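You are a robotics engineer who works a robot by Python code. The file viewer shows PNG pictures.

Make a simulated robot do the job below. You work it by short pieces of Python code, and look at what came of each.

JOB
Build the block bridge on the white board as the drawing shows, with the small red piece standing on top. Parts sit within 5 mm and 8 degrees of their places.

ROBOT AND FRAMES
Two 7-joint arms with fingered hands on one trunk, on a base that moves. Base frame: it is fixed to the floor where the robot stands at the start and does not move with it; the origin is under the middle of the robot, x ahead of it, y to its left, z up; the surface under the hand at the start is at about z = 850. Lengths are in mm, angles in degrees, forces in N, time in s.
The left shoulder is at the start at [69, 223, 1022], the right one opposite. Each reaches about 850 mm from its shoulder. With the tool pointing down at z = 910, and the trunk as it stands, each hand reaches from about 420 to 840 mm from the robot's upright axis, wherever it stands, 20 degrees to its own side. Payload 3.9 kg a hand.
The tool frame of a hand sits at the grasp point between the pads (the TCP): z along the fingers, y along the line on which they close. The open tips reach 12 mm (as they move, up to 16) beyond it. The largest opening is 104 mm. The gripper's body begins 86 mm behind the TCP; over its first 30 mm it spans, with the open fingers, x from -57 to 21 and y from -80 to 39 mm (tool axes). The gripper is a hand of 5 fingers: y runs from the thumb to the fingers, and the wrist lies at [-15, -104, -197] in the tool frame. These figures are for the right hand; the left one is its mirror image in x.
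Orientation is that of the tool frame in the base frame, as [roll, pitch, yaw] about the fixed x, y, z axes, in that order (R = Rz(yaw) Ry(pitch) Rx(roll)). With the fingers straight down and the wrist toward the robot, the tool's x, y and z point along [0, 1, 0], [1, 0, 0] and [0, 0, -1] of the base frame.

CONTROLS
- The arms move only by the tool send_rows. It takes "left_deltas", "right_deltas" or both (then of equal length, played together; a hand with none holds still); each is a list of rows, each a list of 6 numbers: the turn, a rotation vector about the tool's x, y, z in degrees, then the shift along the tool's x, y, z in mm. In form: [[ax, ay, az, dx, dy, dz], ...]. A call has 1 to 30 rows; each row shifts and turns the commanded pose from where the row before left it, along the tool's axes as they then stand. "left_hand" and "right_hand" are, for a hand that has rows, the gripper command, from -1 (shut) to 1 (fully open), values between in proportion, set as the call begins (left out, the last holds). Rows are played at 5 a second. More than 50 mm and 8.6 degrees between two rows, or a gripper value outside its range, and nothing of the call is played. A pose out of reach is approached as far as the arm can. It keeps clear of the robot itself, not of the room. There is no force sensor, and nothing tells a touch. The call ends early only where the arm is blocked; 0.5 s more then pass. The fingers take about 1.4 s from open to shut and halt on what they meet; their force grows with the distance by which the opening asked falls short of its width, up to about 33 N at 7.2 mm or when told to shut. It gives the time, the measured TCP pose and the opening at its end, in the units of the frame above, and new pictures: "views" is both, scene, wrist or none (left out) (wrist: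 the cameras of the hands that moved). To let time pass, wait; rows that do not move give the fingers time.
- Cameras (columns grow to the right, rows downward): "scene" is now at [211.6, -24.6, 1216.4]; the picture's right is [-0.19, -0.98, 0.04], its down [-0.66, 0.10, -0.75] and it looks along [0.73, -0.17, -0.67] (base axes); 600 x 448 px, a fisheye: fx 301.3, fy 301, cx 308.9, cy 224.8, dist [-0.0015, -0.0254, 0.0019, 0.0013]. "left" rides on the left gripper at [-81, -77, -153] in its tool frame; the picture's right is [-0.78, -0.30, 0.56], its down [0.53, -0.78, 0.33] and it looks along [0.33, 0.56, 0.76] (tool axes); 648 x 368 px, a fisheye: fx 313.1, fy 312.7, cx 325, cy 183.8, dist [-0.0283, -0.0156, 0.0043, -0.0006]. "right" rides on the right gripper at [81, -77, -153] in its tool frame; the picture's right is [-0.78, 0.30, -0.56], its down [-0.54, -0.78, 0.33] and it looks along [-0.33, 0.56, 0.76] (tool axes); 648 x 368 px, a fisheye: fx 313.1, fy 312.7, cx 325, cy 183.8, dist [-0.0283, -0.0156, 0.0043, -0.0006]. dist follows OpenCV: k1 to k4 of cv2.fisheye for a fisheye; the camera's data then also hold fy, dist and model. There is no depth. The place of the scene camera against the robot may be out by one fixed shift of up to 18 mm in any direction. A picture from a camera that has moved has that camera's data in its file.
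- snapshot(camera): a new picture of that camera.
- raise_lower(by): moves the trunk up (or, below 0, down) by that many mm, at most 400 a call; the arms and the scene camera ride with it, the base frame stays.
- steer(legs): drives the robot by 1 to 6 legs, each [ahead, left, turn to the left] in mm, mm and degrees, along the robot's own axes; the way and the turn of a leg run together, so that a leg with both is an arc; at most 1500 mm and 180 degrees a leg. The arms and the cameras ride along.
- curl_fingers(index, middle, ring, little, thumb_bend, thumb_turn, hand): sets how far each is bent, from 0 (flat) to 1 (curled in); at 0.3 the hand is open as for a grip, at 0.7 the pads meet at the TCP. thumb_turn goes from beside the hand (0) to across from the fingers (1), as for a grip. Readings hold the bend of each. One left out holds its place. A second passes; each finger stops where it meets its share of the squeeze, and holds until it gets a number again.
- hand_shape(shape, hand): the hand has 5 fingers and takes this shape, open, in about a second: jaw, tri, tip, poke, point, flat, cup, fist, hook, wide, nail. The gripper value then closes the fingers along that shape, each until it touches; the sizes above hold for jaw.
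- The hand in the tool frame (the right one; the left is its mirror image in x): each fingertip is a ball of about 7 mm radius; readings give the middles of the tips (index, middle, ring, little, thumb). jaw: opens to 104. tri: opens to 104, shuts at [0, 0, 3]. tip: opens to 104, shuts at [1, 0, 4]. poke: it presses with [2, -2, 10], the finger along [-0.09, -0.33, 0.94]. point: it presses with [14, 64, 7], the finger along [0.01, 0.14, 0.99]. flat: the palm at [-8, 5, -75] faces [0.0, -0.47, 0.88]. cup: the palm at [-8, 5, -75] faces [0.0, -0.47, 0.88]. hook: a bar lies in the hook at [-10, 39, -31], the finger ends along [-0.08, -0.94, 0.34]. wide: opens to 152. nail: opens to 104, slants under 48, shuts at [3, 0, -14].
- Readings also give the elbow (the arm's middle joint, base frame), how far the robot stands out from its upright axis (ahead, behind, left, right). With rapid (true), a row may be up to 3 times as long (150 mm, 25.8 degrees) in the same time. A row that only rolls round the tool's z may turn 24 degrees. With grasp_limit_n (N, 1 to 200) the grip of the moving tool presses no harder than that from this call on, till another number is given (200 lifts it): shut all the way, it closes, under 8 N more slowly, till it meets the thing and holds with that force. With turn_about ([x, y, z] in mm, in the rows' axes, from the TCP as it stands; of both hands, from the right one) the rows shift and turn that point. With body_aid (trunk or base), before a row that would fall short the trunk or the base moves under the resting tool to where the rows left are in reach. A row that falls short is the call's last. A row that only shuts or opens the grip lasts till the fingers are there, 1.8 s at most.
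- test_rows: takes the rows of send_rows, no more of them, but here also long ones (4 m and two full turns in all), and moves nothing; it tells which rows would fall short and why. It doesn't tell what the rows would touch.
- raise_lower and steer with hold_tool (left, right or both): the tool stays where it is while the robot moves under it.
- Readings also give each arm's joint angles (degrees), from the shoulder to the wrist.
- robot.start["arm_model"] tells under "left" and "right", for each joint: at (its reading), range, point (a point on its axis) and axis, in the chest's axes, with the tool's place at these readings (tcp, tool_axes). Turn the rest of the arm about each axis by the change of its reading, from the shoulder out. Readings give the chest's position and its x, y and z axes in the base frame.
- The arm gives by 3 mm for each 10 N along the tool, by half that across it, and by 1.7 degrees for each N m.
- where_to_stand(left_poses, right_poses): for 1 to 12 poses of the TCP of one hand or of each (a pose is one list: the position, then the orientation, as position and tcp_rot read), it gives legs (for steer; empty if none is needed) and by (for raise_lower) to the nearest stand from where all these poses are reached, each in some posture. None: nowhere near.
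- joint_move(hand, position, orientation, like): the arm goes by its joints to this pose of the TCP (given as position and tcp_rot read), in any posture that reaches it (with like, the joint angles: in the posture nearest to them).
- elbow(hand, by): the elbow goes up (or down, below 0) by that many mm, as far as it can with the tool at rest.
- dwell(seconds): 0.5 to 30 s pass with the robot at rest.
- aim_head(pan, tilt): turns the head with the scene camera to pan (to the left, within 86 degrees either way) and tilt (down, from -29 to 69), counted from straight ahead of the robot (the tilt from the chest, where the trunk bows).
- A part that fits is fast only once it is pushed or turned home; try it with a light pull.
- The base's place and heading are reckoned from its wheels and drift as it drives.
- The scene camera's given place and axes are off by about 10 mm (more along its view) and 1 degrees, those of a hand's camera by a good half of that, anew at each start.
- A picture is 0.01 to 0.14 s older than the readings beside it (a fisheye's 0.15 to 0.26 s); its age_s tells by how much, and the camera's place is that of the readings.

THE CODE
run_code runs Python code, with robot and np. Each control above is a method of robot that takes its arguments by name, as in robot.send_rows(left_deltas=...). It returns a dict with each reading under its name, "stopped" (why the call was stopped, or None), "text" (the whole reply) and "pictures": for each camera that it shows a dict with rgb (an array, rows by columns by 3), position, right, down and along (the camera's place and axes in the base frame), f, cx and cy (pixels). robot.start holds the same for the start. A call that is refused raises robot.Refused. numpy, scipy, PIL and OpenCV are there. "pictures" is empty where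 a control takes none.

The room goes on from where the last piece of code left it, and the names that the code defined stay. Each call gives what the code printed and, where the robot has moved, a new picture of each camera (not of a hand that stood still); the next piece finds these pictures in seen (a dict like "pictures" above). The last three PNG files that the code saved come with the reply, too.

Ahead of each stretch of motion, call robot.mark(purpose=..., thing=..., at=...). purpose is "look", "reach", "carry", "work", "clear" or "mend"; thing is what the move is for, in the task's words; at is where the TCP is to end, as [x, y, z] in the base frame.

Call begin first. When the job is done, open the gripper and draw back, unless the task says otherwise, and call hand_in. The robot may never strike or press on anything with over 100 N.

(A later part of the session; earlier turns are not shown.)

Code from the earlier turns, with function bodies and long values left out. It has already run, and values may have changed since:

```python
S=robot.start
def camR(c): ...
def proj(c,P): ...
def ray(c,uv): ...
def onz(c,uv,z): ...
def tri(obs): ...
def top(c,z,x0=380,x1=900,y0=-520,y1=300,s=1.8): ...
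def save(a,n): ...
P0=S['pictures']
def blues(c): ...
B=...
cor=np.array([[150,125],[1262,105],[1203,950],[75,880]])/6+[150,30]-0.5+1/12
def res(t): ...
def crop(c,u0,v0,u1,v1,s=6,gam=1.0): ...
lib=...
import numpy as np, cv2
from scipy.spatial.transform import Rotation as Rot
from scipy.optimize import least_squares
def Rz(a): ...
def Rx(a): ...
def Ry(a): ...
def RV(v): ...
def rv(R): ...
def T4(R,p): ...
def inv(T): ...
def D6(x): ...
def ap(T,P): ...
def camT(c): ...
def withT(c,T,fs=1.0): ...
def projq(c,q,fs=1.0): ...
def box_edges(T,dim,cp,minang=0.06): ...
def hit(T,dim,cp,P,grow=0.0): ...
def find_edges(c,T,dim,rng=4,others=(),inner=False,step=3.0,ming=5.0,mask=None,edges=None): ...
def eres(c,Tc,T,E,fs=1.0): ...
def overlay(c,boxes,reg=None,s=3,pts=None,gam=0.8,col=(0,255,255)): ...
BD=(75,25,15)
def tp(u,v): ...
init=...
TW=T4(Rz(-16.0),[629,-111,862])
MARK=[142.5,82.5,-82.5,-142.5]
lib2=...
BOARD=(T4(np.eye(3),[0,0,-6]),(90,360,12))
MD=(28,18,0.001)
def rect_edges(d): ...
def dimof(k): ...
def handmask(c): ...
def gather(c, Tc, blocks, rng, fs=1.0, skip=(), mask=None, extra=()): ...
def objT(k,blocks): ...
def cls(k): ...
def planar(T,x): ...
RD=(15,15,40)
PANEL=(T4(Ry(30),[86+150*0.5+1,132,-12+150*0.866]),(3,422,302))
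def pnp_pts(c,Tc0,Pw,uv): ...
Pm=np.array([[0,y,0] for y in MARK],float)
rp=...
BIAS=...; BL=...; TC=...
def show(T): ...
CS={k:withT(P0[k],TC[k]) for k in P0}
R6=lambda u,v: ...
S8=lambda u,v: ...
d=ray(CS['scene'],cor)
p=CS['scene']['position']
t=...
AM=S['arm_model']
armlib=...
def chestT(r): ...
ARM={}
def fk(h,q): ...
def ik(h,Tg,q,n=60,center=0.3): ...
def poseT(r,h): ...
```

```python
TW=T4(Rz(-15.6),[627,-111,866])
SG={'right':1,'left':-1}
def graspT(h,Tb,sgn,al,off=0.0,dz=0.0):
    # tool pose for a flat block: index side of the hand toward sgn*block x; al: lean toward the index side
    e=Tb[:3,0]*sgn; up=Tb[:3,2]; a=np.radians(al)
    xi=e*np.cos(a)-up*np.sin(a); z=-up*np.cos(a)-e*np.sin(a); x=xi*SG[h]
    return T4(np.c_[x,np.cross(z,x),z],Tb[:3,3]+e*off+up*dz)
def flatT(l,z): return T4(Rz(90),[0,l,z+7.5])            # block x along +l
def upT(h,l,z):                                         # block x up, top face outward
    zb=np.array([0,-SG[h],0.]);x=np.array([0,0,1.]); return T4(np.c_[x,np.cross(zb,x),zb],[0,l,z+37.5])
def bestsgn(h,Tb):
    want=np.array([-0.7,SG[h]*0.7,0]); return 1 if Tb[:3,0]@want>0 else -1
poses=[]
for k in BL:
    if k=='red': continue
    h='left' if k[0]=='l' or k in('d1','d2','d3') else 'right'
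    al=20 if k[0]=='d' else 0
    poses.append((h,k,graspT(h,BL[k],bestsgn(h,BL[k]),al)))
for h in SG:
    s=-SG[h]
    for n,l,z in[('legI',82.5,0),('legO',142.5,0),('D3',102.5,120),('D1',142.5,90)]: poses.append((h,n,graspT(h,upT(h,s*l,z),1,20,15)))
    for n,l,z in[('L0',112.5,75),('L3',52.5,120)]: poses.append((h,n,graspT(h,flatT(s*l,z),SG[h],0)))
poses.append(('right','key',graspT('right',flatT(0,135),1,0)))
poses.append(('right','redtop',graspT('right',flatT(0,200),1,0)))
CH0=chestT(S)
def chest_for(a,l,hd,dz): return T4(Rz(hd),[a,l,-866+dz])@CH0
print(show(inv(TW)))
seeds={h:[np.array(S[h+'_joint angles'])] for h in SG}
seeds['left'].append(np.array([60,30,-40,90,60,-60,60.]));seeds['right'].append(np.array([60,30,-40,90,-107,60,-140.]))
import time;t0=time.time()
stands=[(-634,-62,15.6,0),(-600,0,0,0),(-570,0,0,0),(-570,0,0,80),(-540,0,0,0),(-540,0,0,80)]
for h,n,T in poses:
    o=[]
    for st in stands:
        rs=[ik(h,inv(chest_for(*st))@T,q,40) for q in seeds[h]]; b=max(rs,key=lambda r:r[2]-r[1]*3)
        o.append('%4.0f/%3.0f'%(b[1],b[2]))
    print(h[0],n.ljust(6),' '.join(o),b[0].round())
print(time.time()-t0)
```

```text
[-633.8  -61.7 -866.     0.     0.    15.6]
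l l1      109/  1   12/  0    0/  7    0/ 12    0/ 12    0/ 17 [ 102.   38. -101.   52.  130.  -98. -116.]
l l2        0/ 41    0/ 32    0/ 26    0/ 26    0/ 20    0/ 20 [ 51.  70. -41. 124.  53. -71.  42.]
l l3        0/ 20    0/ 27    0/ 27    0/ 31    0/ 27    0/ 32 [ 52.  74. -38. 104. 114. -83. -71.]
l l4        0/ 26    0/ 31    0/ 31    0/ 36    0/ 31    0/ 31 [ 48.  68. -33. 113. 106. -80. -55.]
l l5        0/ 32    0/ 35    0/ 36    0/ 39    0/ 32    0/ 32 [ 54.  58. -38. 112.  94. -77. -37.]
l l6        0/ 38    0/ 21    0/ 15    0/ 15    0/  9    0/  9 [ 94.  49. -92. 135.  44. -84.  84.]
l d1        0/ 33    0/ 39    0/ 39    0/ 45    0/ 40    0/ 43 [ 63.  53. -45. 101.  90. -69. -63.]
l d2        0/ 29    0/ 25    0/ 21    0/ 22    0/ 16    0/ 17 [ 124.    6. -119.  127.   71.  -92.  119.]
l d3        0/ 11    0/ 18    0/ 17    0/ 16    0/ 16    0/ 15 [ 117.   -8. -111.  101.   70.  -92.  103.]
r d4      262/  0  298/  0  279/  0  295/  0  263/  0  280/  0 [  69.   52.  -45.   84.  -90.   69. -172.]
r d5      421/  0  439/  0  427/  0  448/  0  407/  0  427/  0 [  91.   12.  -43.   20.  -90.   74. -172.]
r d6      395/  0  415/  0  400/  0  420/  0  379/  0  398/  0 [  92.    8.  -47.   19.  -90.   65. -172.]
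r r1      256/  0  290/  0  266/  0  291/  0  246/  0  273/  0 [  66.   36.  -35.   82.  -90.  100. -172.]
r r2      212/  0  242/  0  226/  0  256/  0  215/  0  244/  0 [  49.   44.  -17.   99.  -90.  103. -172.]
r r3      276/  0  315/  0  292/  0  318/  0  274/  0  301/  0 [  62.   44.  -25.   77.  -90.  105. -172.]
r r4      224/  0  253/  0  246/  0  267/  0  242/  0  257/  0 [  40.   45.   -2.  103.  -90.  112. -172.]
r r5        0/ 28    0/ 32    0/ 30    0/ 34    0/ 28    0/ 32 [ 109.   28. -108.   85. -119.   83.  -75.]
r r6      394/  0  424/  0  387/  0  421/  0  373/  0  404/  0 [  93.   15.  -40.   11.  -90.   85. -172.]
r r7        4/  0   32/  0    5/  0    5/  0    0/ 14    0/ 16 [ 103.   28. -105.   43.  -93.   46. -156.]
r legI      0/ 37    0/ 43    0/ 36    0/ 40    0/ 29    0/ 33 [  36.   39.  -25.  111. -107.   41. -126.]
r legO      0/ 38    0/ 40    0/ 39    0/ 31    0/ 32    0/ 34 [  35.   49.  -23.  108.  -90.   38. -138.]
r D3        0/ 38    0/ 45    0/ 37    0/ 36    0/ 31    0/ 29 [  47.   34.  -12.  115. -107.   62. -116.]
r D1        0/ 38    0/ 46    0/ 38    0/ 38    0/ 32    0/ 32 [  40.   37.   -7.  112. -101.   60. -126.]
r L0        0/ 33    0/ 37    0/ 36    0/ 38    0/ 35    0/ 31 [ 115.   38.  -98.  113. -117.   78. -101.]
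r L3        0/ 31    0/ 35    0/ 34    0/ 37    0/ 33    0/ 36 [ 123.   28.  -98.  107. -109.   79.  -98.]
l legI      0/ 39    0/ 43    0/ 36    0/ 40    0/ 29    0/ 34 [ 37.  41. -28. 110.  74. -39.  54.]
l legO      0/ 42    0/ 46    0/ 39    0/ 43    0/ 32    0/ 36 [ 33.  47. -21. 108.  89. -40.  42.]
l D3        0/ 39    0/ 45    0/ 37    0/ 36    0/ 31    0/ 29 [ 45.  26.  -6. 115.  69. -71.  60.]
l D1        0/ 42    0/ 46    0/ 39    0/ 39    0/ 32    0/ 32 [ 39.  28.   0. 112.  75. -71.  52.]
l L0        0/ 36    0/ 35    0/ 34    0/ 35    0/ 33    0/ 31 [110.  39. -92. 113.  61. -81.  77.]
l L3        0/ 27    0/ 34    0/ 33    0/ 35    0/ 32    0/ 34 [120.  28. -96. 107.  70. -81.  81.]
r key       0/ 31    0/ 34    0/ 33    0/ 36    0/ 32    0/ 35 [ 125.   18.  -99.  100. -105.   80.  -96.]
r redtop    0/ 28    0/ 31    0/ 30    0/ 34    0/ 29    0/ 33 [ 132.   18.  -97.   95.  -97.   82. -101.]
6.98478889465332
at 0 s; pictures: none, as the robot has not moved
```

```python
seeds={h:[np.array([60,45,-40,90,75,-70,0.]),np.array([110,30,-90,100,70,-80,80.])] for h in SG}
poses2=[]
for k in BL:
    if k=='red': continue
    h='left' if k[0]=='l' or k in('d1','d2','d3') else 'right'
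    for sg in([1,-1] if k in('l1','r5','d4','d1','r1','r3') else [bestsgn(h,BL[k])]):
      for al in ([20,35] if k[0]=='d' else [0,20]):
        poses2.append((h,'%s %+d %d'%(k,sg,al),graspT(h,BL[k],sg,al,15)))
poses2+=poses[19:]
stands=[(-634,-62,15.6,0),(-634,-62,15.6,60),(-595,-51,15.6,0),(-570,-20,8,0)]
for h,n,T in poses2:
    o=[];qq=None
    for st in stands:
        rs=[ik(h,inv(chest_for(*st))@T,q,40) for q in seeds[h]]; b=max(rs,key=lambda r:r[2]-r[1]*3)
        o.append('%4.0f/%3.0f'%(b[1],b[2])); qq=b[0] if qq is None else qq
    print(h[0],n.ljust(10),' '.join(o),qq.round())
```

```text
l l1 +1 0       0/ 34    0/ 36    0/ 31    0/ 28 [108.  13. -94.  54.  60. -81.  77.]
l l1 +1 20      0/  8    0/  8    0/ 23    0/ 20 [104. -11. -84.  10.  44. -86.  50.]
l l1 -1 0     103/ 12  101/ 15   66/  8   16/  0 [ 109.    9. -107.   19.  133. -103. -132.]
l l1 -1 20     67/ 15   66/ 17   27/  7    0/ 15 [ 105.   14.  -89.   19.  127. -100. -141.]
l l2 +1 0       0/ 52    0/ 58    0/ 47    0/ 32 [102.  41. -83.  86.  74. -63.  25.]
l l2 +1 20      0/ 43    0/ 47    0/ 41    0/ 28 [105.  37. -89.  92.  56. -72.  32.]
l l3 +1 0       0/ 21    0/ 24    0/ 24    0/ 27 [104.  40. -87.  59. 127. -94. -88.]
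l l3 +1 20      0/ 34    0/ 39    0/ 37    0/ 38 [ 90.  52. -66.  80. 116. -81. -90.]
l l4 +1 0       0/ 27    0/ 30    0/ 29    0/ 34 [ 99.  41. -78.  72. 120. -88. -72.]
l l4 +1 20      0/ 43    0/ 49    0/ 42    0/ 28 [ 91.  52. -69.  91. 112. -72. -76.]
l l5 +1 0       0/ 34    0/ 38    0/ 37    0/ 42 [ 96.  34. -72.  72. 111. -81. -56.]
l l5 +1 20      0/ 51    0/ 51    0/ 41    0/ 27 [ 96.  44. -76.  93. 102. -62. -56.]
l l6 +1 0       0/ 41    0/ 41    0/ 32    0/ 21 [106.  29. -88. 103.  63. -71.  58.]
l l6 +1 20      0/ 34    0/ 34    0/ 32    0/ 24 [115.  19. -99. 102.  59. -81.  60.]
l d1 +1 20      0/ 38    0/ 42    0/ 41    0/ 48 [ 95.  23. -68.  54. 107. -77. -85.]
l d1 +1 35      0/ 55    0/ 56    0/ 59    0/ 43 [ 91.  33. -69.  72. 105. -60. -87.]
l d1 -1 20     61/  4   61/  8   26/  0    0/  6 [ 101.  -14.  -61.   18.   23. -111.   85.]
l d1 -1 35    105/  3  105/  2   72/  0   45/  0 [ 106.  -19. -114.    5.   77. -109.   76.]
l d2 +1 20      0/ 28    0/ 27    0/ 27    0/ 27 [ 125.    5. -107.  103.   70.  -86.   83.]
l d2 +1 35      0/ 17    0/ 17    0/ 16    0/ 16 [ 128.   -6. -113.   97.   74.  -92.   78.]
l d3 +1 20      0/  9    0/  9    0/  8    0/ 11 [113. -14. -96.  77.  61. -91.  69.]
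l d3 +1 35      1/  0    1/  0    5/  0    0/  2 [ 109.  -23.  -96.   68.   53. -102.   58.]
r d4 +1 20      0/ 53    0/ 55    0/ 50    0/ 52 [ 95.  71. -76.  84. 108. -62. -64.]
r d4 +1 35      0/ 47    0/ 47    0/ 38    0/ 40 [ 98.  78. -84.  97. 100. -44. -63.]
r d4 -1 20     13/  1   13/  5    0/  2    0/  3 [ 107.   13. -127.    7.   92. -114.   92.]
r d4 -1 35     56/  0   58/  0   48/  0   48/  0 [ 105.   12. -136.    3.  101. -115.   81.]
r d5 +1 20     16/  5   16/  6    0/ 34    0/ 32 [ 102.   19.  -45.    7.   85.  -81. -107.]
r d5 +1 35      0/ 40    0/ 38    0/ 54    0/ 52 [ 87.  32. -41.  42.  87. -72. -99.]
r d6 +1 20     34/ 10   34/ 10    0/ 16    0/ 12 [102.  17. -68.  12. 104. -70. -95.]
r d6 +1 35      0/ 27    0/ 25    0/ 52    0/ 51 [ 92.  22. -42.  29.  80. -65. -96.]
r r1 +1 0       0/ 31    0/ 35    0/ 33    0/ 31 [ 94.  61. -72.  81. 118. -84. -64.]
r r1 +1 20      0/ 45    0/ 45    0/ 36    0/ 37 [ 94.  72. -74.  99. 113. -64. -70.]
r r1 -1 0       0/ 14    0/ 16    0/ 13    0/ 15 [ 129.   34. -126.   88.   89. -101.  139.]
r r1 -1 20      0/  8    0/ 10    0/  8    0/ 10 [ 126.   24. -133.   67.  103. -107.  117.]
r r2 +1 0       0/ 37    0/ 44    0/ 36    0/ 36 [ 92.  78. -72.  99. 120. -78. -57.]
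r r2 +1 20      0/ 29    0/ 29    0/ 22    0/ 24 [100.  89. -82. 115. 113. -59. -63.]
r r3 +1 0       0/ 28    0/ 34    0/ 30    0/ 28 [ 95.  73. -74.  81. 122. -87. -71.]
r r3 +1 20      0/ 44    0/ 46    0/ 39    0/ 41 [ 96.  85. -79.  98. 120. -66. -79.]
r r3 -1 0       0/ 12    0/ 14    0/ 10    0/ 12 [ 132.   50. -127.   94.   83. -103.  136.]
r r3 -1 20      0/  7    0/ 10    0/  6    0/  8 [ 129.   39. -134.   74.   96. -108.  116.]
r r4 +1 0       0/ 36    0/ 39    0/ 32    0/ 34 [ 97.  89. -78. 105. 124. -79. -63.]
r r4 +1 20      0/ 25    0/ 25    0/ 19    0/ 22 [105. 100. -87. 119. 118. -62. -71.]
r r5 +1 0      48/  7   47/ 12   11/  0   14/  0 [ 109.   23. -109.   15.  137. -108. -125.]
r r5 +1 20      6/  5    6/  5    0/ 18    0/ 16 [ 105.   24.  -90.    7.  129. -107. -138.]
r r5 -1 0       0/ 27    0/ 29    0/ 25    0/ 26 [ 113.   32. -105.   67.   65.  -88.   94.]
r r5 -1 20      0/ 19    0/ 22    0/ 18    0/ 19 [ 112.   15. -113.   40.   72.  -96.   73.]
r r6 +1 0      66/  0   67/ 17   32/  9   36/ 11 [105.  22. -75.   2. 111. -90. -96.]
r r6 +1 20      4/  5    4/  5    0/ 38    0/ 37 [ 102.   25.  -45.    7.   85.  -83. -105.]
r r7 -1 0       1/  7    0/  8    0/ 45    0/ 43 [102.  21. -46.   9.  44. -59.   4.]
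r r7 -1 20      4/  5    4/  5    0/ 44    0/ 43 [103.  15. -56.   7.  31. -60.   9.]
r legI          0/ 37    0/ 40    0/ 28    0/ 29 [ 81.  67. -73. 107.  71. -16.  88.]
r legO          0/ 38    0/ 41    0/ 30    0/ 31 [ 76.  75. -68. 106. 105. -15.  54.]
r D3            0/ 38    0/ 36    0/ 29    0/ 30 [ 93.  69. -66. 106.  89. -32.  80.]
r D1            0/ 38    0/ 38    0/ 30    0/ 31 [ 88.  75. -66. 106. 101. -27.  66.]
r L0            0/ 32    0/ 34    0/ 30    0/ 32 [123.  44. -96.  99.  71. -83.  70.]
r L3            0/ 31    0/ 32    0/ 29    0/ 31 [129.  33. -99.  89.  77. -84.  71.]
l legI          0/ 46    0/ 44    0/ 53    0/ 44 [ 75.  23. -50.  71. 102. -45.  32.]
l legO          0/ 47    0/ 45    0/ 55    0/ 47 [ 74.  24. -43.  66. 105. -53.  25.]
l D3            0/ 46    0/ 47    0/ 53    0/ 46 [ 88.  23. -48.  69. 103. -54.  41.]
l D1            0/ 48    0/ 48    0/ 55    0/ 47 [ 84.  25. -44.  66. 104. -57.  34.]
l L0            0/ 37    0/ 38    0/ 40    0/ 37 [113.  14. -85.  70.  73. -73.  43.]
l L3            0/ 27    0/ 29    0/ 31    0/ 35 [119.   4. -86.  63.  77. -76.  45.]
r key           0/ 30    0/ 32    0/ 29    0/ 30 [130.  24. -99.  81.  80. -85.  72.]
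r redtop        0/ 28    0/ 30    0/ 26    0/ 27 [ 136.   20. -100.   72.   86.  -87.   65.]
at 0 s; pictures: none, as the robot has not moved
```

```python
robot.mark(purpose="reach",thing="the blocks (step up to the table)",at=[532,98,1130])
r=robot.steer(legs=[[45,0,0]]); print(r['text'])
r=robot.hand_shape(shape='tri',hand='left'); print(r['text'])
LAST=r
print(robot.test_rows(left_deltas=[[0,0,-40,30,0,100]]))
```

```text
time_s: 1.6
left_position: [531.1, 99.2, 1131.1]
left_tcp_rot: [-179.8, -0.1, 90.0]
left_opening: 103.8
left_shape: jaw
left_bend: [0.3, 0.3, 0.3, 0.3, 0.3, 0.97]
left_fingertips: [[-6.7, 58.6, 3.0], [11.1, 59.5, 3.5], [28.5, 59.3, 0.0], [43.1, 56.7, -19.3], [0.2, -58.8, 1.7]]
left_joint angles: [123.9, 26.1, -58.6, 96.2, 78.0, -115.4, 63.6]
left_elbow: [388.3, 352.8, 1145.1]
right_position: [541.9, -347.9, 1098.4]
right_tcp_rot: [-179.9, -0.1, 90.0]
right_opening: 103.6
right_shape: jaw
right_bend: [0.3, 0.3, 0.3, 0.3, 0.3, 0.97]
right_fingertips: [[5.5, 57.9, 2.9], [-11.3, 58.2, 3.3], [-28.3, 59.0, -0.2], [-43.1, 56.9, -18.6], [0.1, -58.7, 2.0]]
right_joint angles: [105.0, 54.8, -37.1, 97.4, -107.2, 115.1, -150.1]
right_elbow: [310.8, -481.9, 1047.8]
trunk travel left (down, up): [-150.0, 241.0]
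robot x, y, heading: [44.8, 1.0, 0.2]
stands out: [574.0, 432.0, 427.0, 563.0]
chest position: [76.3, -0.6, 1029.0]
chest axes: [[0.9782, 0.002, -0.2077], [-0.0018, 1.0, 0.0011], [0.2077, -0.0007, 0.9782]]
head pan, tilt: [-11.3, 30.0]
time_s: 2.5
left_position: [532.1, 99.5, 1130.4]
left_tcp_rot: [-179.8, -0.1, 90.0]
left_opening: 102.1
left_shape: tri
left_bend: [0.31, 0.3, 0.93, 0.92, 0.3, 0.97]
left_fingertips: [[-7.8, 57.7, 3.5], [9.1, 59.3, 4.3], [25.9, -6.8, -51.6], [37.4, -8.5, -55.1], [0.2, -58.8, 1.7]]
left_joint angles: [123.8, 26.1, -58.7, 96.1, 77.9, -115.4, 63.5]
left_elbow: [388.3, 352.8, 1145.1]
right_position: [543.5, -347.7, 1096.0]
right_tcp_rot: [-179.8, -0.1, 90.0]
right_opening: 103.6
right_shape: jaw
right_bend: [0.3, 0.3, 0.3, 0.3, 0.3, 0.97]
right_fingertips: [[5.5, 57.9, 2.9], [-11.3, 58.2, 3.3], [-28.3, 59.0, -0.2], [-43.1, 56.9, -18.6], [0.1, -58.7, 2.0]]
right_joint angles: [104.9, 54.8, -37.2, 97.4, -107.3, 115.0, -150.2]
right_elbow: [311.4, -487.0, 1047.1]
trunk travel left (down, up): [-150.0, 241.0]
robot x, y, heading: [44.6, 1.0, 0.2]
stands out: [575.0, 432.0, 427.0, 563.0]
chest position: [76.4, -0.6, 1029.0]
chest axes: [[0.9781, 0.0019, -0.2079], [-0.0018, 1.0, 0.0011], [0.2079, -0.0007, 0.9781]]
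head pan, tilt: [-11.3, 30.0]
{'stopped': None, 'text': 'every row is in reach\nleft fingertips at the last pose, as now bent (base frame): [[580.0, 162.0, 1028.0], [570.0, 175.0, 1027.0], [508.0, 146.0, 1083.0], [500.0, 153.0, 1087.0], [485.0, 93.0, 1029.0]]', 'every row is in reach': '', 'left fingertips at the last pose, as now bent (base frame)': [[580.0, 162.0, 1028.0], [570.0, 175.0, 1027.0], [508.0, 146.0, 1083.0], [500.0, 153.0, 1087.0], [485.0, 93.0, 1029.0]], 'pictures': {}}
at 2 s; pictures: scene, right, left
```

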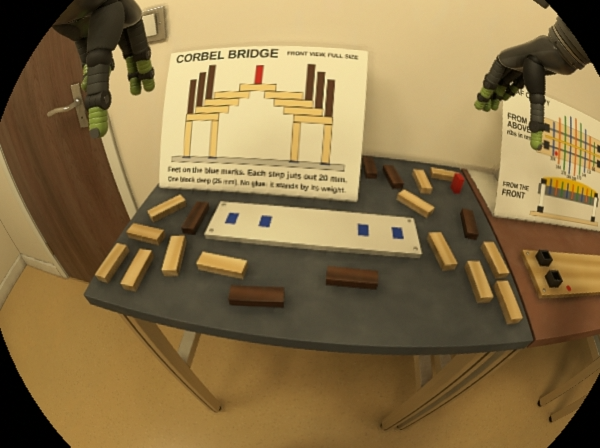

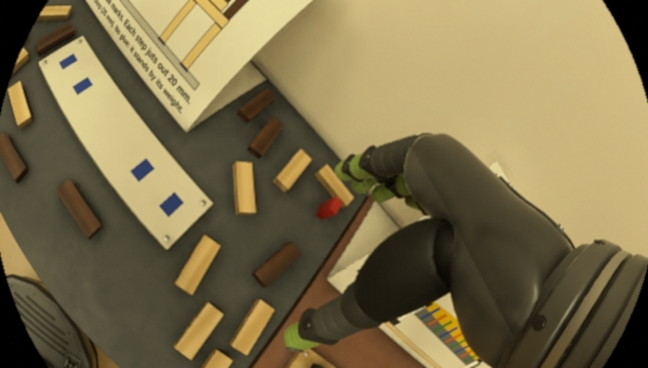

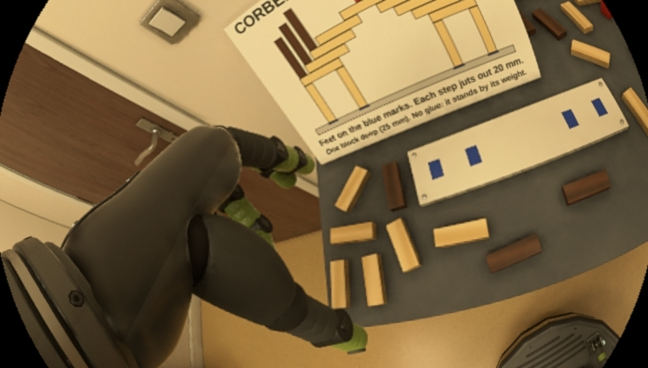

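```python
lib3=r'''
PANEL=(T4(Ry(30.5),[168+1.5,135,120]),(3,423,304))
def colour_ok(c,E,k):
    if not len(E): return E
    im=c['rgb']; g=(E[:,3:5]-2.0*E[:,5:7]).astype(np.float32)
    p=cv2.remap(im,g[:,0:1],g[:,1:2],cv2.INTER_LINEAR)[:,0].astype(float)+1; R,G,Bc=p.T
    if k=='board': ok=(R>120)&(Bc>0.45*R)
    elif k[0]=='m': ok=Bc>R*0.95
    elif k=='red': ok=R>1.8*G
    elif k[0]=='d': ok=(R>1.22*G)&(R<170)
    else: ok=(R>1.1*G)&(R>1.6*Bc)&(R>70)
    return E[ok]
def gath(c,Tc,blocks,rng,skip=(),extra=(),mask=None):
    G=gather(c,Tc,blocks,rng,skip=skip,extra=extra,mask=mask); G={k:colour_ok(c,E,k) for k,E in G.items()}
    return {k:E for k,E in G.items() if len(E)>2}
BIASV=np.array([-0.3,0.03,-0.2,-0.18])
def register(c,Tc,blocks,rngs=(6,4,2,2),skip=(),extra=(),mask=None):
    T0=Tc.copy()
    for rng in rngs:
        G=gath(c,Tc,blocks,rng,skip,extra,mask)
        if not G: return Tc,None,0,9
        Pw=np.concatenate([ap(objT(o,blocks),E[:,:3]) for o,E in G.items()]); EE=np.concatenate(list(G.values())).copy(); EE[:,:3]=Pw
        bi=np.concatenate([np.full(len(E),BIASV[cls(o)]) for o,E in G.items()])
        def f(x):
            T=Tc@D6(x); d=inv(T0)@T
            return np.r_[eres(c,T,np.eye(4),EE)+bi,rv(d[:3,:3])*0.2,d[:3,3]*0.03]
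        r=least_squares(f,np.zeros(6),loss='cauchy',f_scale=1.2 if rng>4 else 0.6 if rng>2 else 0.3)
        Tc=Tc@D6(r.x)
    cov=np.linalg.inv(r.jac.T@r.jac)*0.45**2
    return Tc,cov,len(EE),np.median(np.abs(r.fun[:-6]))
def refine_flat(k,views,rngs=(3,2)):
    T=BL[k]
    for rng in rngs:
        Es=[]
        for c,Tc in views:
            E=colour_ok(c,find_edges(withT(c,Tc),T,dimof(k),rng,[(v,dimof(j)) for j,v in BL.items() if j!=k]+[BOARD,PANEL],mask=handmask(c),ming=4),k)
            if len(E)>2: Es.append((c,Tc,E))
        if not Es: return T,0
        r=least_squares(lambda x:np.concatenate([eres(c,Tc,planar(T,x),E)+BIASV[cls(k)] for c,Tc,E in Es]+[x*0.1]),np.zeros(3),loss='cauchy',f_scale=0.4)
        T=planar(T,r.x)
    return T,len(r.fun)-3
OBS=[]
def calib(verbose=True):
    global TW,XC
    def un(x): return T4(Rz(x[3])@TW[:3,:3],TW[:3,3]+x[:3]),{h:XN[h]@D6(x[4+6*i:10+6*i]) for i,h in enumerate(('left','right'))}
    Ls=[np.linalg.cholesky(np.linalg.inv(o['cov']+np.diag([.12**2]*3+[0.9**2]*3))).T for o in OBS]
    def f(x):
        tw,xc=un(x); out=[]
        for o,L in zip(OBS,Ls):
            d=inv(o['Tc'])@inv(tw)@o['Tt']@xc[o['h']]; out.append(L@np.r_[rv(d[:3,:3]),d[:3,3]])
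        pr=np.tile([.5,.5,.5,4,4,6],2)
        return np.concatenate(out+[x[4:]/pr,[(tw[2,3]-862)/8]])
    r=least_squares(f,np.zeros(16),loss='soft_l1',f_scale=2); TW,XC=un(r.x); sd=np.sqrt(np.diag(np.linalg.inv(r.jac.T@r.jac)))
    if verbose: print('TW',show(TW),'sd',sd[:4],'\n L',r.x[4:10],sd[4:10],'\n R',r.x[10:],sd[10:],'rms',np.sqrt(np.mean(r.fun**2)).round(2))
def boxes_all(): return [(T,dimof(j)) for j,T in BL.items()]+[BOARD]+[(T4(np.eye(3),[0,m,0]),MD) for m in MARK]
'''
exec(lib3)
XN={h:inv(poseT(S,h))@camT(P0[h]) for h in SG}; XC=dict(XN)
for h in SG: print(show(XN[h]), show(inv(poseT(LAST,h))@camT(seen[h])))
V={}
for k in ['left','right','scene']:
    Tg=TC[k]@inv(camT(P0[k]))@camT(seen[k])
    V[k]=register(seen[k],Tg,BL); print(k,show(V[k][0]),show(Tg),np.sqrt(np.diag(V[k][1])),V[k][2:])
for h in SG:
    OBS.append(dict(h=h,Tt=camT(seen[h])@inv(XN[h]),Tc=V[h][0],cov=V[h][1]))
    OBS.append(dict(h=h,Tt=poseT(S,h),Tc=TC[h],cov=V[h][1]*4+np.diag([.1**2]*3+[1.5**2]*3)))
calib()
views=[(P0[k],TC[k]) for k in P0]+[(seen[k],V[k][0]) for k in P0]
for k in BL:
    T,n=refine_flat(k,views); print(k,(show(T)-show(BL[k]))[[0,1,5]],n,end='; '); BL[k]=T
XS=inv(camT(seen['scene']))@TW@V['scene'][0]
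P1=dict(seen); V1=dict(V)
c=withT(seen['left'],inv(np.eye(4))@XC['left'])
o=overlay(c,[],(180,110,400,368),5,pts=proj(c,np.array(LAST['left_fingertips'])))
for p in np.array(LAST['left_fingertips']):
    u=(proj(c,p)-[180,110]+.5)*5; cv2.circle(o,tuple(u.astype(int).tolist()),int(5*7*313/np.linalg.norm(p-c['position'])),(0,255,255),1)
save(o,'a.png')
```

```text
[  80.5  -74.6 -152.8   23.6   33.9  159.1] [  81.1  -76.5 -154.2   23.5   33.9  159. ]
[ -79.7  -77.1 -153.1   23.7  -33.9 -159.3] [ -81.   -76.8 -153.2   23.7  -33.9 -159.2]
left [-198.9   74.2  413.1 -156.8   34.4  -95.8] [-197.6   73.8  413.3 -156.9   34.5  -95.8] [0.07 0.08 0.03 0.56 0.59 0.36] (571, np.float64(0.11007476936027773))
right [-117.7 -187.7  387.7 -156.2  -34.8  -53.5] [-118.  -187.2  388.4 -156.4  -34.8  -53.3] [0.06 0.05 0.03 0.35 0.54 0.25] (596, np.float64(0.11352891541469848))
scene [-375.   -17.7  336.4 -131.9   -1.9  -84.4] [-374.9  -16.6  336.3 -131.9   -1.9  -84.4] [0.04 0.05 0.02 0.52 0.35 0.15] (657, np.float64(0.12140936779173864))
TW [ 628.2 -111.4  867.     0.     0.   -15.5] sd [3.56 3.57 3.77 0.38] 
 L [-0.05 -0.31  0.46  5.42 -2.06  1.41] [0.23 0.17 0.3  3.59 3.24 4.02] 
 R [ 0.36  0.98 -0.38 -3.12 -2.35 -6.73] [0.24 0.16 0.3  3.22 3.37 4.22] rms 0.59
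l1 [-0.1  0.  -0.3] 136; l2 [ 0.1  0.  -0.2] 105; l3 [-0.1  0.   0.1] 135; l4 [0.  0.1 0.1] 137; l5 [ 0.  -0.1  0. ] 108; l6 [ 0.  -0.1  0. ] 190; d1 [0.  0.1 0.1] 172; d2 [0.  0.  0.1] 221; d3 [ 0.  -0.1  0.2] 245; d4 [-0.1 -0.1  0.2] 121; d5 [0.  0.  0.3] 145; d6 [ 0.   0.  -0.2] 104; r1 [0.1 0.  0. ] 174; r2 [0. 0. 0.] 155; r3 [-0.1  0.   0. ] 121; r4 [0.1 0.  0. ] 104; r5 [ 0.  -0.1  0. ] 188; r6 [0.  0.  0.1] 135; r7 [-0.4 -0.5 -0.8] 72; red [ 0.  -0.3 -3.2] 46;
at 2 s; pictures: a.png
```

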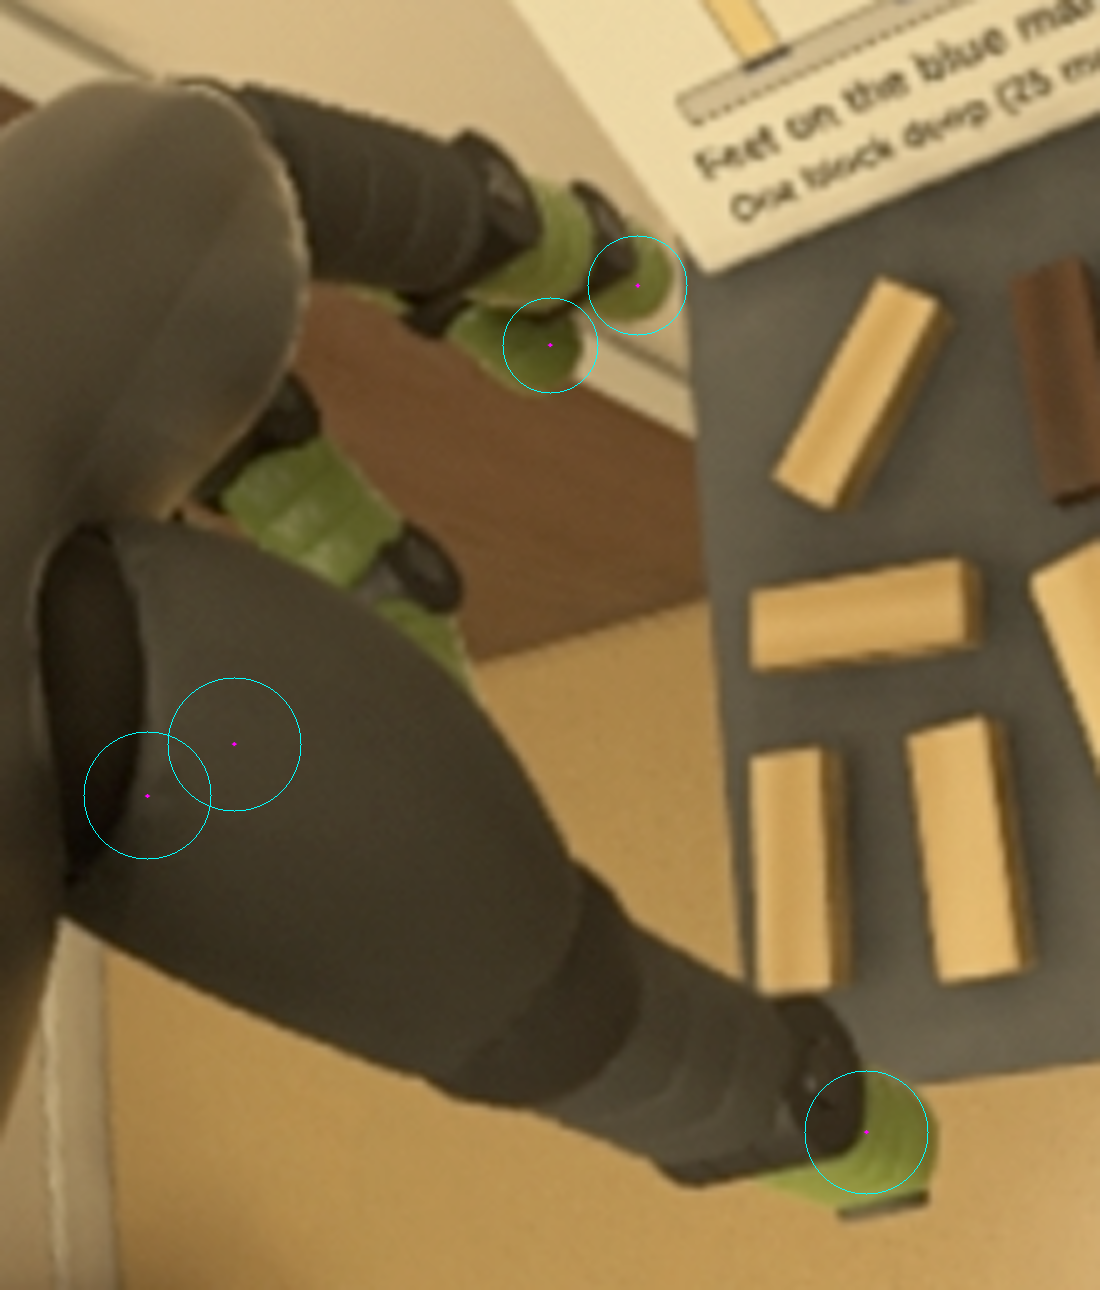

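```python
lib4=r'''
from scipy.interpolate import BSpline
def pathf(ctrl,N=240):
    n=len(ctrl);k=min(3,n-1);kn=np.r_[[0]*k,np.linspace(0,1,n-k+1),[1]*k];u=np.linspace(0,1,N)
    Bm=BSpline(kn,np.eye(n),k)(u);P=Bm@np.array([T[:3,3] for T in ctrl]);C=np.cumsum(Bm[:,::-1],1)[:,::-1]
    R=Rot.from_matrix(np.repeat(ctrl[0][None,:3,:3],N,0))
    for i in range(1,n): R=R*Rot.from_rotvec(C[:,i:i+1]*Rot.from_matrix(ctrl[i-1][:3,:3].T@ctrl[i][:3,:3]).as_rotvec())
    return P,R
def plan(ctrl,v=42,w=8.0,acc=0.33,accend=None,minrows=1):
    P,R=pathf(ctrl);dp=np.linalg.norm(np.diff(P,axis=0),axis=1);dr=np.degrees((R[:-1].inv()*R[1:]).magnitude())
    s=np.r_[0,np.cumsum(np.maximum(np.maximum(dp/v,dr/w),1e-9))];L=s[-1];ae=accend or acc*0.7
    ss=np.linspace(0,L,2001);sm=(ss[1:]+ss[:-1])/2;vv=np.minimum(1,np.minimum(np.sqrt(2*acc*sm),np.sqrt(2*ae*(L-sm))))
    t=np.r_[0,np.cumsum(np.diff(ss)/vv)];n=max(minrows,int(np.ceil(t[-1])));si=np.interp(np.linspace(0,t[-1],n+1),t,ss)
    ix=np.interp(si,s,np.arange(len(s)));out=[]
    for x in ix:
        i=min(int(x),len(s)-2);f=x-i
        out.append(T4((R[i]*Rot.from_rotvec((R[i].inv()*R[i+1]).as_rotvec()*f)).as_matrix(),P[i]*(1-f)+P[i+1]*f))
    return out
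def rows(Ts):
    o=[]
    for a,b in zip(Ts[:-1],Ts[1:]):
        d=inv(a)@b;o.append([round(float(x),4) for x in np.r_[rv(d[:3,:3]),d[:3,3]]])
    return o
def sh(T,a=0,l=0,z=0):
    T=T.copy();T[:3,3]+=[a,l,z];return T
def mixT(A,Bb,f): return T4(A[:3,:3]@RV(rv(A[:3,:3].T@Bb[:3,:3])*f),A[:3,3]*(1-f)+Bb[:3,3]*f)
def withR(T,Tr): return T4(Tr[:3,:3],T[:3,3])
def hand_spheres(h,op):
    S_=[];y=op/2+7
    def cap(n,a,b,ra,rb,k=4):
        for f in np.linspace(0,1,k): S_.append((n,np.array(a)*(1-f)+np.array(b)*f,ra*(1-f)+rb*f))
    for n,x,xm in(('idx',8,10),('mid',-9,-10)):
        p=(x*.5+xm*.5,(y+25)/2+13,-36);d=(x,y+(p[1]-y)*0.6+1,-14)
        cap(n,(x,y,3.5),d,7,8,3);cap(n,d,p,8,9,3);cap(n+'K',p,(xm,25,-80),9,13)
    cap('ring',(-28,25,-78),(-28,28,-36),12,9);cap('ring',(-28,28,-36),(-27,4,-31),9,8);cap('ring',(-27,4,-31),(-26,-7,-52),8,7,3)
    cap('lit',(-46,18,-84),(-44,22,-46),11,8);cap('lit',(-44,22,-46),(-41,2,-38),8,8);cap('lit',(-41,2,-38),(-37,-8,-55),8,7,3)
    p=(0,-(y+50)/2-10,-48);d=(0,-y+(p[1]+y)*0.5,-20)
    cap('thumb',(0,-y,2),d,8,9,3);cap('thumb',d,p,9,11,3);cap('thumbK',p,(0,-52,-100),12,20)
    for x in(4,-18,-40): cap('body',(x,18,-88),(x,-45,-120),17,18,5)
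    cap('wrist',(-15,-55,-135),(-15,-104,-197),42,48)
    cap('cam',(81,-77,-153),(88,-88,-170),28,28,2);cap('cam',(75,-85,-165),(10,-85,-165),22,22)
    nm=[s[0] for s in S_];P=np.array([s[1] for s in S_],float);P[:,0]*=SG[h]
    return nm,P,np.array([s[2] for s in S_],float)
def sdf(T,dim,P):
    q=np.abs(ap(inv(T),P))-np.asarray(dim)/2
    return np.linalg.norm(np.maximum(q,0),axis=-1)+np.minimum(q.max(-1),0)
def obstacles():
    o={k:(T,dimof(k)) for k,T in BL.items()}
    o.update(board=BOARD,panel=PANEL,table=(T4(np.eye(3),[40,-300,-32]),(490,1320,40)),wall=(T4(np.eye(3),[337,0,300]),(100,2000,1500)),foot=(T4(np.eye(3),[188,135,-10]),(194,423,4)),
      sign2=(T4(Ry(30.5),[168+15,-595,145]),(4,430,365)),jig=(T4(np.eye(3),[-45,-600,5]),(110,370,40)))
    return o
def clear(h,Ts,op,skip=(),held=None,top=4,sub=3):
    Ts=[mixT(a,b,f) for a,b in zip(Ts[:-1],Ts[1:]) for f in np.arange(sub)/sub]+[Ts[-1]]
    nm,P,r=hand_spheres(h,op)
    if held is not None:
        G,dim=held;g=np.array([(x,y,z) for x in np.linspace(-.5,.5,9) for y in(-.5,0,.5) for z in(-.5,0,.5)])*dim
        nm=nm+['held']*len(g);P=np.r_[P,ap(G,g)];r=np.r_[r,np.zeros(len(g))]
    W=np.array([ap(T,P) for T in Ts]);res=[]
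    for k,(T,d) in obstacles().items():
        if k in skip: continue
        D=sdf(T,d,W)-r
        for part in ([slice(None)] if held is None else [np.array(nm)!='held',np.array(nm)=='held']):
            Dp=D[:,part];i,j=np.unravel_index(Dp.argmin(),Dp.shape);res.append((round(float(Dp[i,j]),1),k,str(np.array(nm)[part][j]),round(i/(len(Ts)-1),2)))
    return sorted(res)[:top]
def gval(op): return float(op/52-1)
CMD={};HIST=[]
def send(h,Ts,op=None,views=None,**kw):
    global LAST
    rw=rows(Ts)
    while rw:
        n=len(rw) if len(rw)<=30 else (len(rw)+1)//2 if len(rw)<=60 else 30
        a={h+'_deltas':rw[:n]}
        if op is not None: a[h+'_hand']=gval(op)
        LAST=robot.send_rows(**a,**kw)
        for x in rw[:n]: CMD[h]=CMD[h]@D6(np.array(x))
        HIST.append((h,CMD[h].copy(),LAST)); rw=rw[n:]; op=None
        if LAST['stopped']: print('STOPPED',LAST['stopped']); raise RuntimeError(LAST['text'])
    return LAST
def cur(h): return inv(TW)@CMD[h]
def dif(A,Bb): return np.r_[Bb[:3,3]-A[:3,3],rv(Bb[:3,:3]@A[:3,:3].T)].round(2)
def status(h):
    r=LAST;print('t',r['time_s'],'read-cmd',dif(cur(h),inv(TW)@poseT(r,h)),'open',r[h+'_opening'],'q',r[h+'_joint angles'],'elbow',ap(inv(TW),r[h+'_elbow']).round(),'chest',r['chest position'])
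    print('  tips',[r[h+'_fingertips'][i] for i in(0,1,4)])
def test(h,Ts):
    if len(Ts)>31: Ts=[Ts[i] for i in np.linspace(0,len(Ts)-1,31).round().astype(int)]
    return robot.test_rows(**{h+'_deltas':rows(Ts)})['text'].split('\n'+h+' fingertips')[0]
def at(T): return [round(float(x),1) for x in (TW@T)[:3,3]]
'''
exec(lib4)
for h in SG:
    XN[h]=T4(XN[h][:3,:3],[81*SG[h],-77,-153])
OBS=[]
for h in SG:
    OBS.append(dict(h=h,Tt=mixT(camT(P1[h])@inv(XN[h]),poseT(LAST,h),.5),Tc=V1[h][0],cov=V1[h][1]))
    OBS.append(dict(h=h,Tt=mixT(camT(P0[h])@inv(XN[h]),poseT(S,h),.5),Tc=TC[h],cov=V1[h][1]*4+np.diag([.1**2]*3+[1.5**2]*3)))
exec(lib3.replace("OBS=[]","").replace("(tw[2,3]-862)/8","(tw[2,3]-862)/3"))
calib()
for h in SG: CMD[h]=mixT(camT(P1[h])@inv(XN[h]),poseT(LAST,h),.5); print(show(cur(h)))
h='left';k='l5'
Gp=graspT(h,BL[k],1,12,18,dz=6.5); print(show(Gp))
hov=sh(Gp,z=45)
Ts=plan([cur(h),sh(hov,z=70),hov]); print(len(Ts),clear(h,Ts,42),test(h,Ts))
print(clear(h,[hov,Gp],42))
Pl=graspT(h,upT(h,82.5,0),1,12,18,dz=6.5); print(show(Pl),clear(h,[sh(Pl,z=20),Pl],25,skip=[k]))
```

```text
TW [ 628.6 -111.7  864.1    0.     0.   -15.5] sd [3.45 3.69 2.6  0.38] 
 L [-0.07 -0.32  0.48  6.97 -1.6   3.72] [0.23 0.17 0.3  3.42 3.21 3.29] 
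 R [ 0.34  0.96 -0.4  -3.96 -2.   -4.32] [0.24 0.16 0.3  3.14 3.39 3.33] rms 0.6
[ -18.8 -250.   232.4 -179.8   -0.1  105.5]
[-149.4  177.8  266.4 -179.8   -0.1  105.5]
[-112.6  211.6    2.   180.   -12.    11.9]
17 [(34.5, 'l6', 'idx', np.float64(1.0)), (34.9, 'l5', 'idx', np.float64(1.0)), (37.2, 'l4', 'thumb', np.float64(1.0)), (46.9, 'table', 'idx', np.float64(1.0))] every row is in reach
[(1.9, 'table', 'idx', np.float64(1.0)), (3.4, 'l6', 'idx', np.float64(1.0)), (5.8, 'l4', 'thumb', np.float64(1.0)), (7.5, 'l5', 'thumb', np.float64(1.0))]
[   0.    89.    55.5 -180.    78.    90. ] [(14.0, 'board', 'lit', np.float64(1.0)), (17.3, 'd1', 'body', np.float64(1.0)), (26.0, 'table', 'lit', np.float64(1.0)), (27.7, 'l2', 'wrist', np.float64(1.0))]
at 2 s; pictures: scene
```

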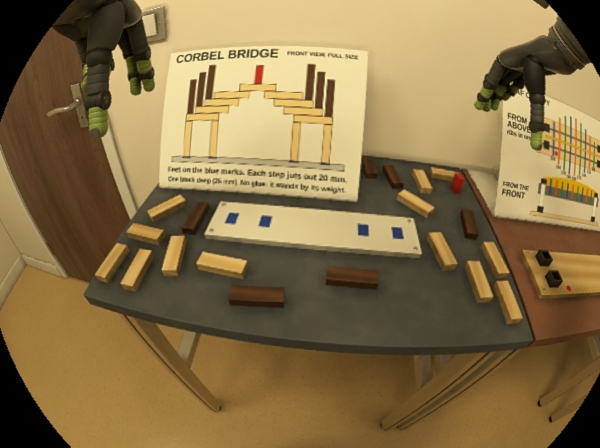

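```python
def look(h,add=True,skip=(),extra=(),rngs=(6,4,2,2)):
    c=robot.snapshot(camera=h)['pictures'][h]
    Tt=mixT(camT(c)@inv(XN[h]),poseT(LAST,h),.5)
    Tg=inv(TW)@Tt@XC[h]
    Tc,cov,n,med=register(c,Tg,BL,rngs,skip=skip,extra=extra)
    print('reg',h,'n',n,'med %.2f'%med,'sd',np.sqrt(np.diag(cov)),'tool vis-read',dif(inv(TW)@Tt,Tc@inv(XC[h])),'cam-tcp read',dif(poseT(LAST,h),camT(c)@inv(XN[h]))[:3])
    o=dict(h=h,Tt=Tt,Tc=Tc,cov=cov,c=c,cmd=CMD[h].copy(),r=LAST)
    if add: OBS.append(o)
    return o
robot.mark(purpose="reach",thing="light block for the left inner leg",at=at(Gp))
send(h,Ts,op=40); status(h)
o=look(h,rngs=(10,8,6,4,2,2)); calib()
save(overlay(withT(o['c'],o['Tc']),boxes_all(),None,2),'a.png')
```

```text
t 7.0 read-cmd [-1.25  0.45  0.97  0.    0.    0.19] open 40.3 q [88.8, 41.0, -55.8, 96.4, 99.2, -81.4, -44.3] elbow [-399.  447.  113.] chest [74.0, -0.1, 1033.4]
  tips [[-8.8, 26.9, 4.5], [8.7, 26.9, 3.9], [0.2, -28.5, 3.6]]
reg left n 585 med 0.18 sd [0.03 0.04 0.03 0.19 0.16 0.13] tool vis-read [ 3.05 -3.58  1.66  0.3  -0.04 -0.18] cam-tcp read [ 1.26 -0.18 -0.44]
TW [ 628.8 -109.   863.8    0.     0.   -15.7] sd [1.44 1.05 2.55 0.33] 
 L [-0.02 -0.2   0.72  3.86 -0.75  5.23] [0.22 0.12 0.25 1.73 1.24 2.13] 
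 R [ 0.25  1.02 -0.27 -6.62 -3.42 -5.25] [0.21 0.15 0.26 1.86 1.84 2.7 ] rms 0.68
at 7 s; pictures: scene, left, a.png
```

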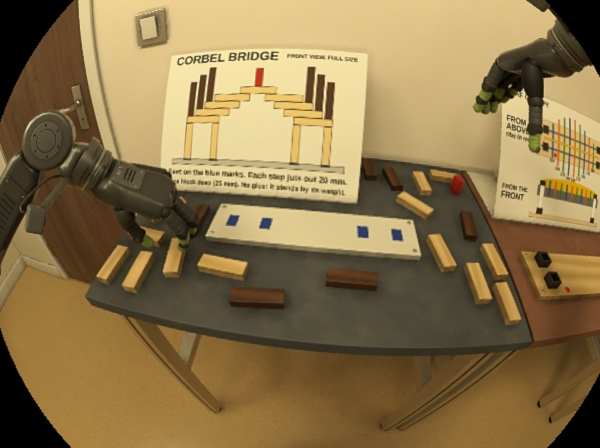

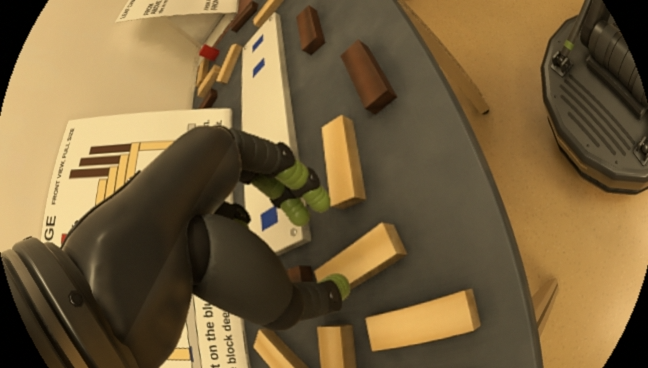

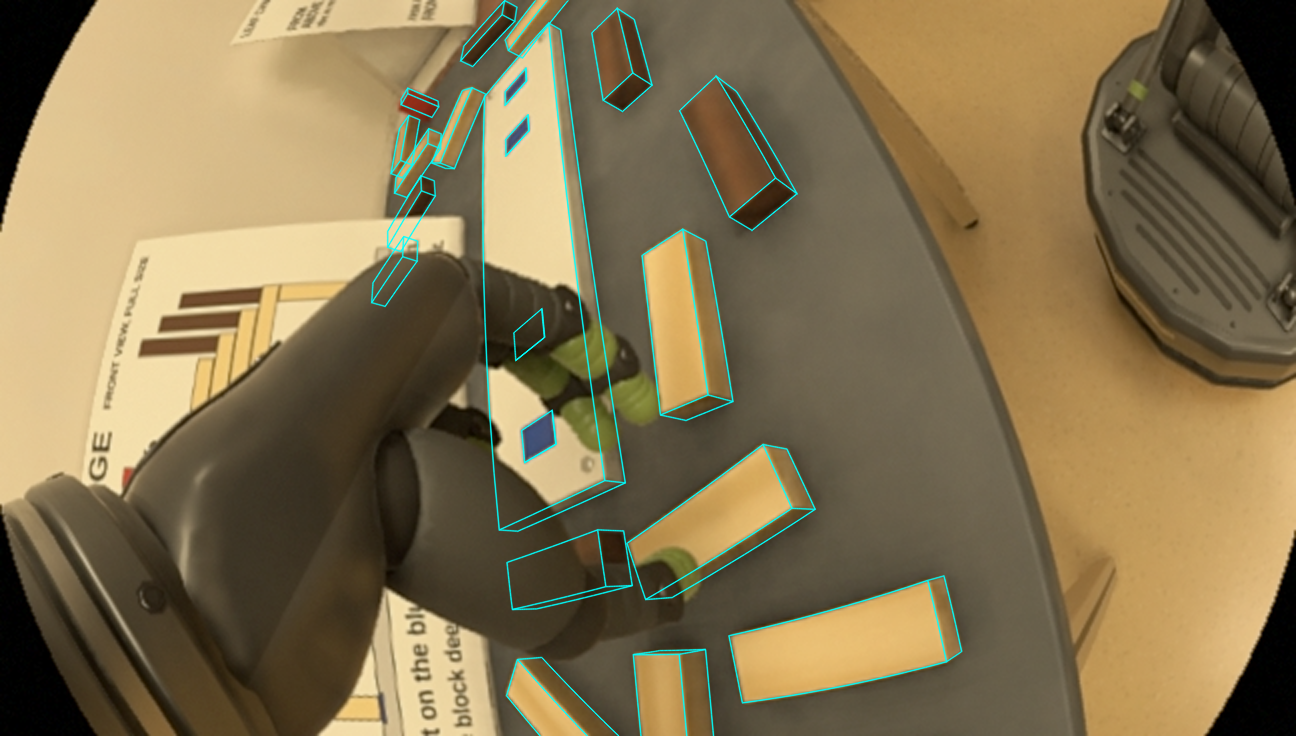

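```python
def scene_look(skip=(),extra=(),rngs=(5,3,2,2)):
    global XS
    c=robot.snapshot(camera='scene')['pictures']['scene']
    Tc,cov,n,med=register(c,SC_LAST[1]@inv(camT(SC_LAST[0]))@camT(c),BL,rngs,skip=skip,extra=extra)
    SC_LAST[:]=[c,Tc]; return c,Tc
SC_LAST=[P1['scene'],V1['scene'][0]]
def tipsview(c,Tc,Ttool,h,s=8,half=45,boxes=(),r=None):
    cc=withT(c,Tc); P=ap(Ttool,np.array((r or LAST)[h+'_fingertips'])[[0,1,4]]); u=proj(cc,P.mean(0)).astype(int)
    H,W=c['rgb'].shape[:2]; reg=(max(0,u[0]-half),max(0,u[1]-half),min(W,u[0]+half),min(H,u[1]+half))
    im=overlay(cc,boxes,reg,s,gam=0.7)
    for p in P:
        uu=(proj(cc,p)-reg[:2]+.5)*s-.5; cv2.circle(im,tuple(np.round(uu).astype(int).tolist()),int(s*7*c['f']/np.linalg.norm(p-cc['position'])),(255,0,255),1,cv2.LINE_AA)
    return im
Tt=o['Tc']@inv(XC[h]); print(show(Tt),show(cur(h)))
sc,Tsc=scene_look()
save(tipsview(o['c'],o['Tc'],Tt,h,7,75),'a.png'); save(tipsview(sc,Tsc,Tt,h,12,42),'b.png')
```

```text
[-113.4  209.1   48.6 -179.7  -12.1   12. ] [-112.8  208.6   47.3  180.   -12.    12.1]
at 7 s; pictures: a.png, b.png
```

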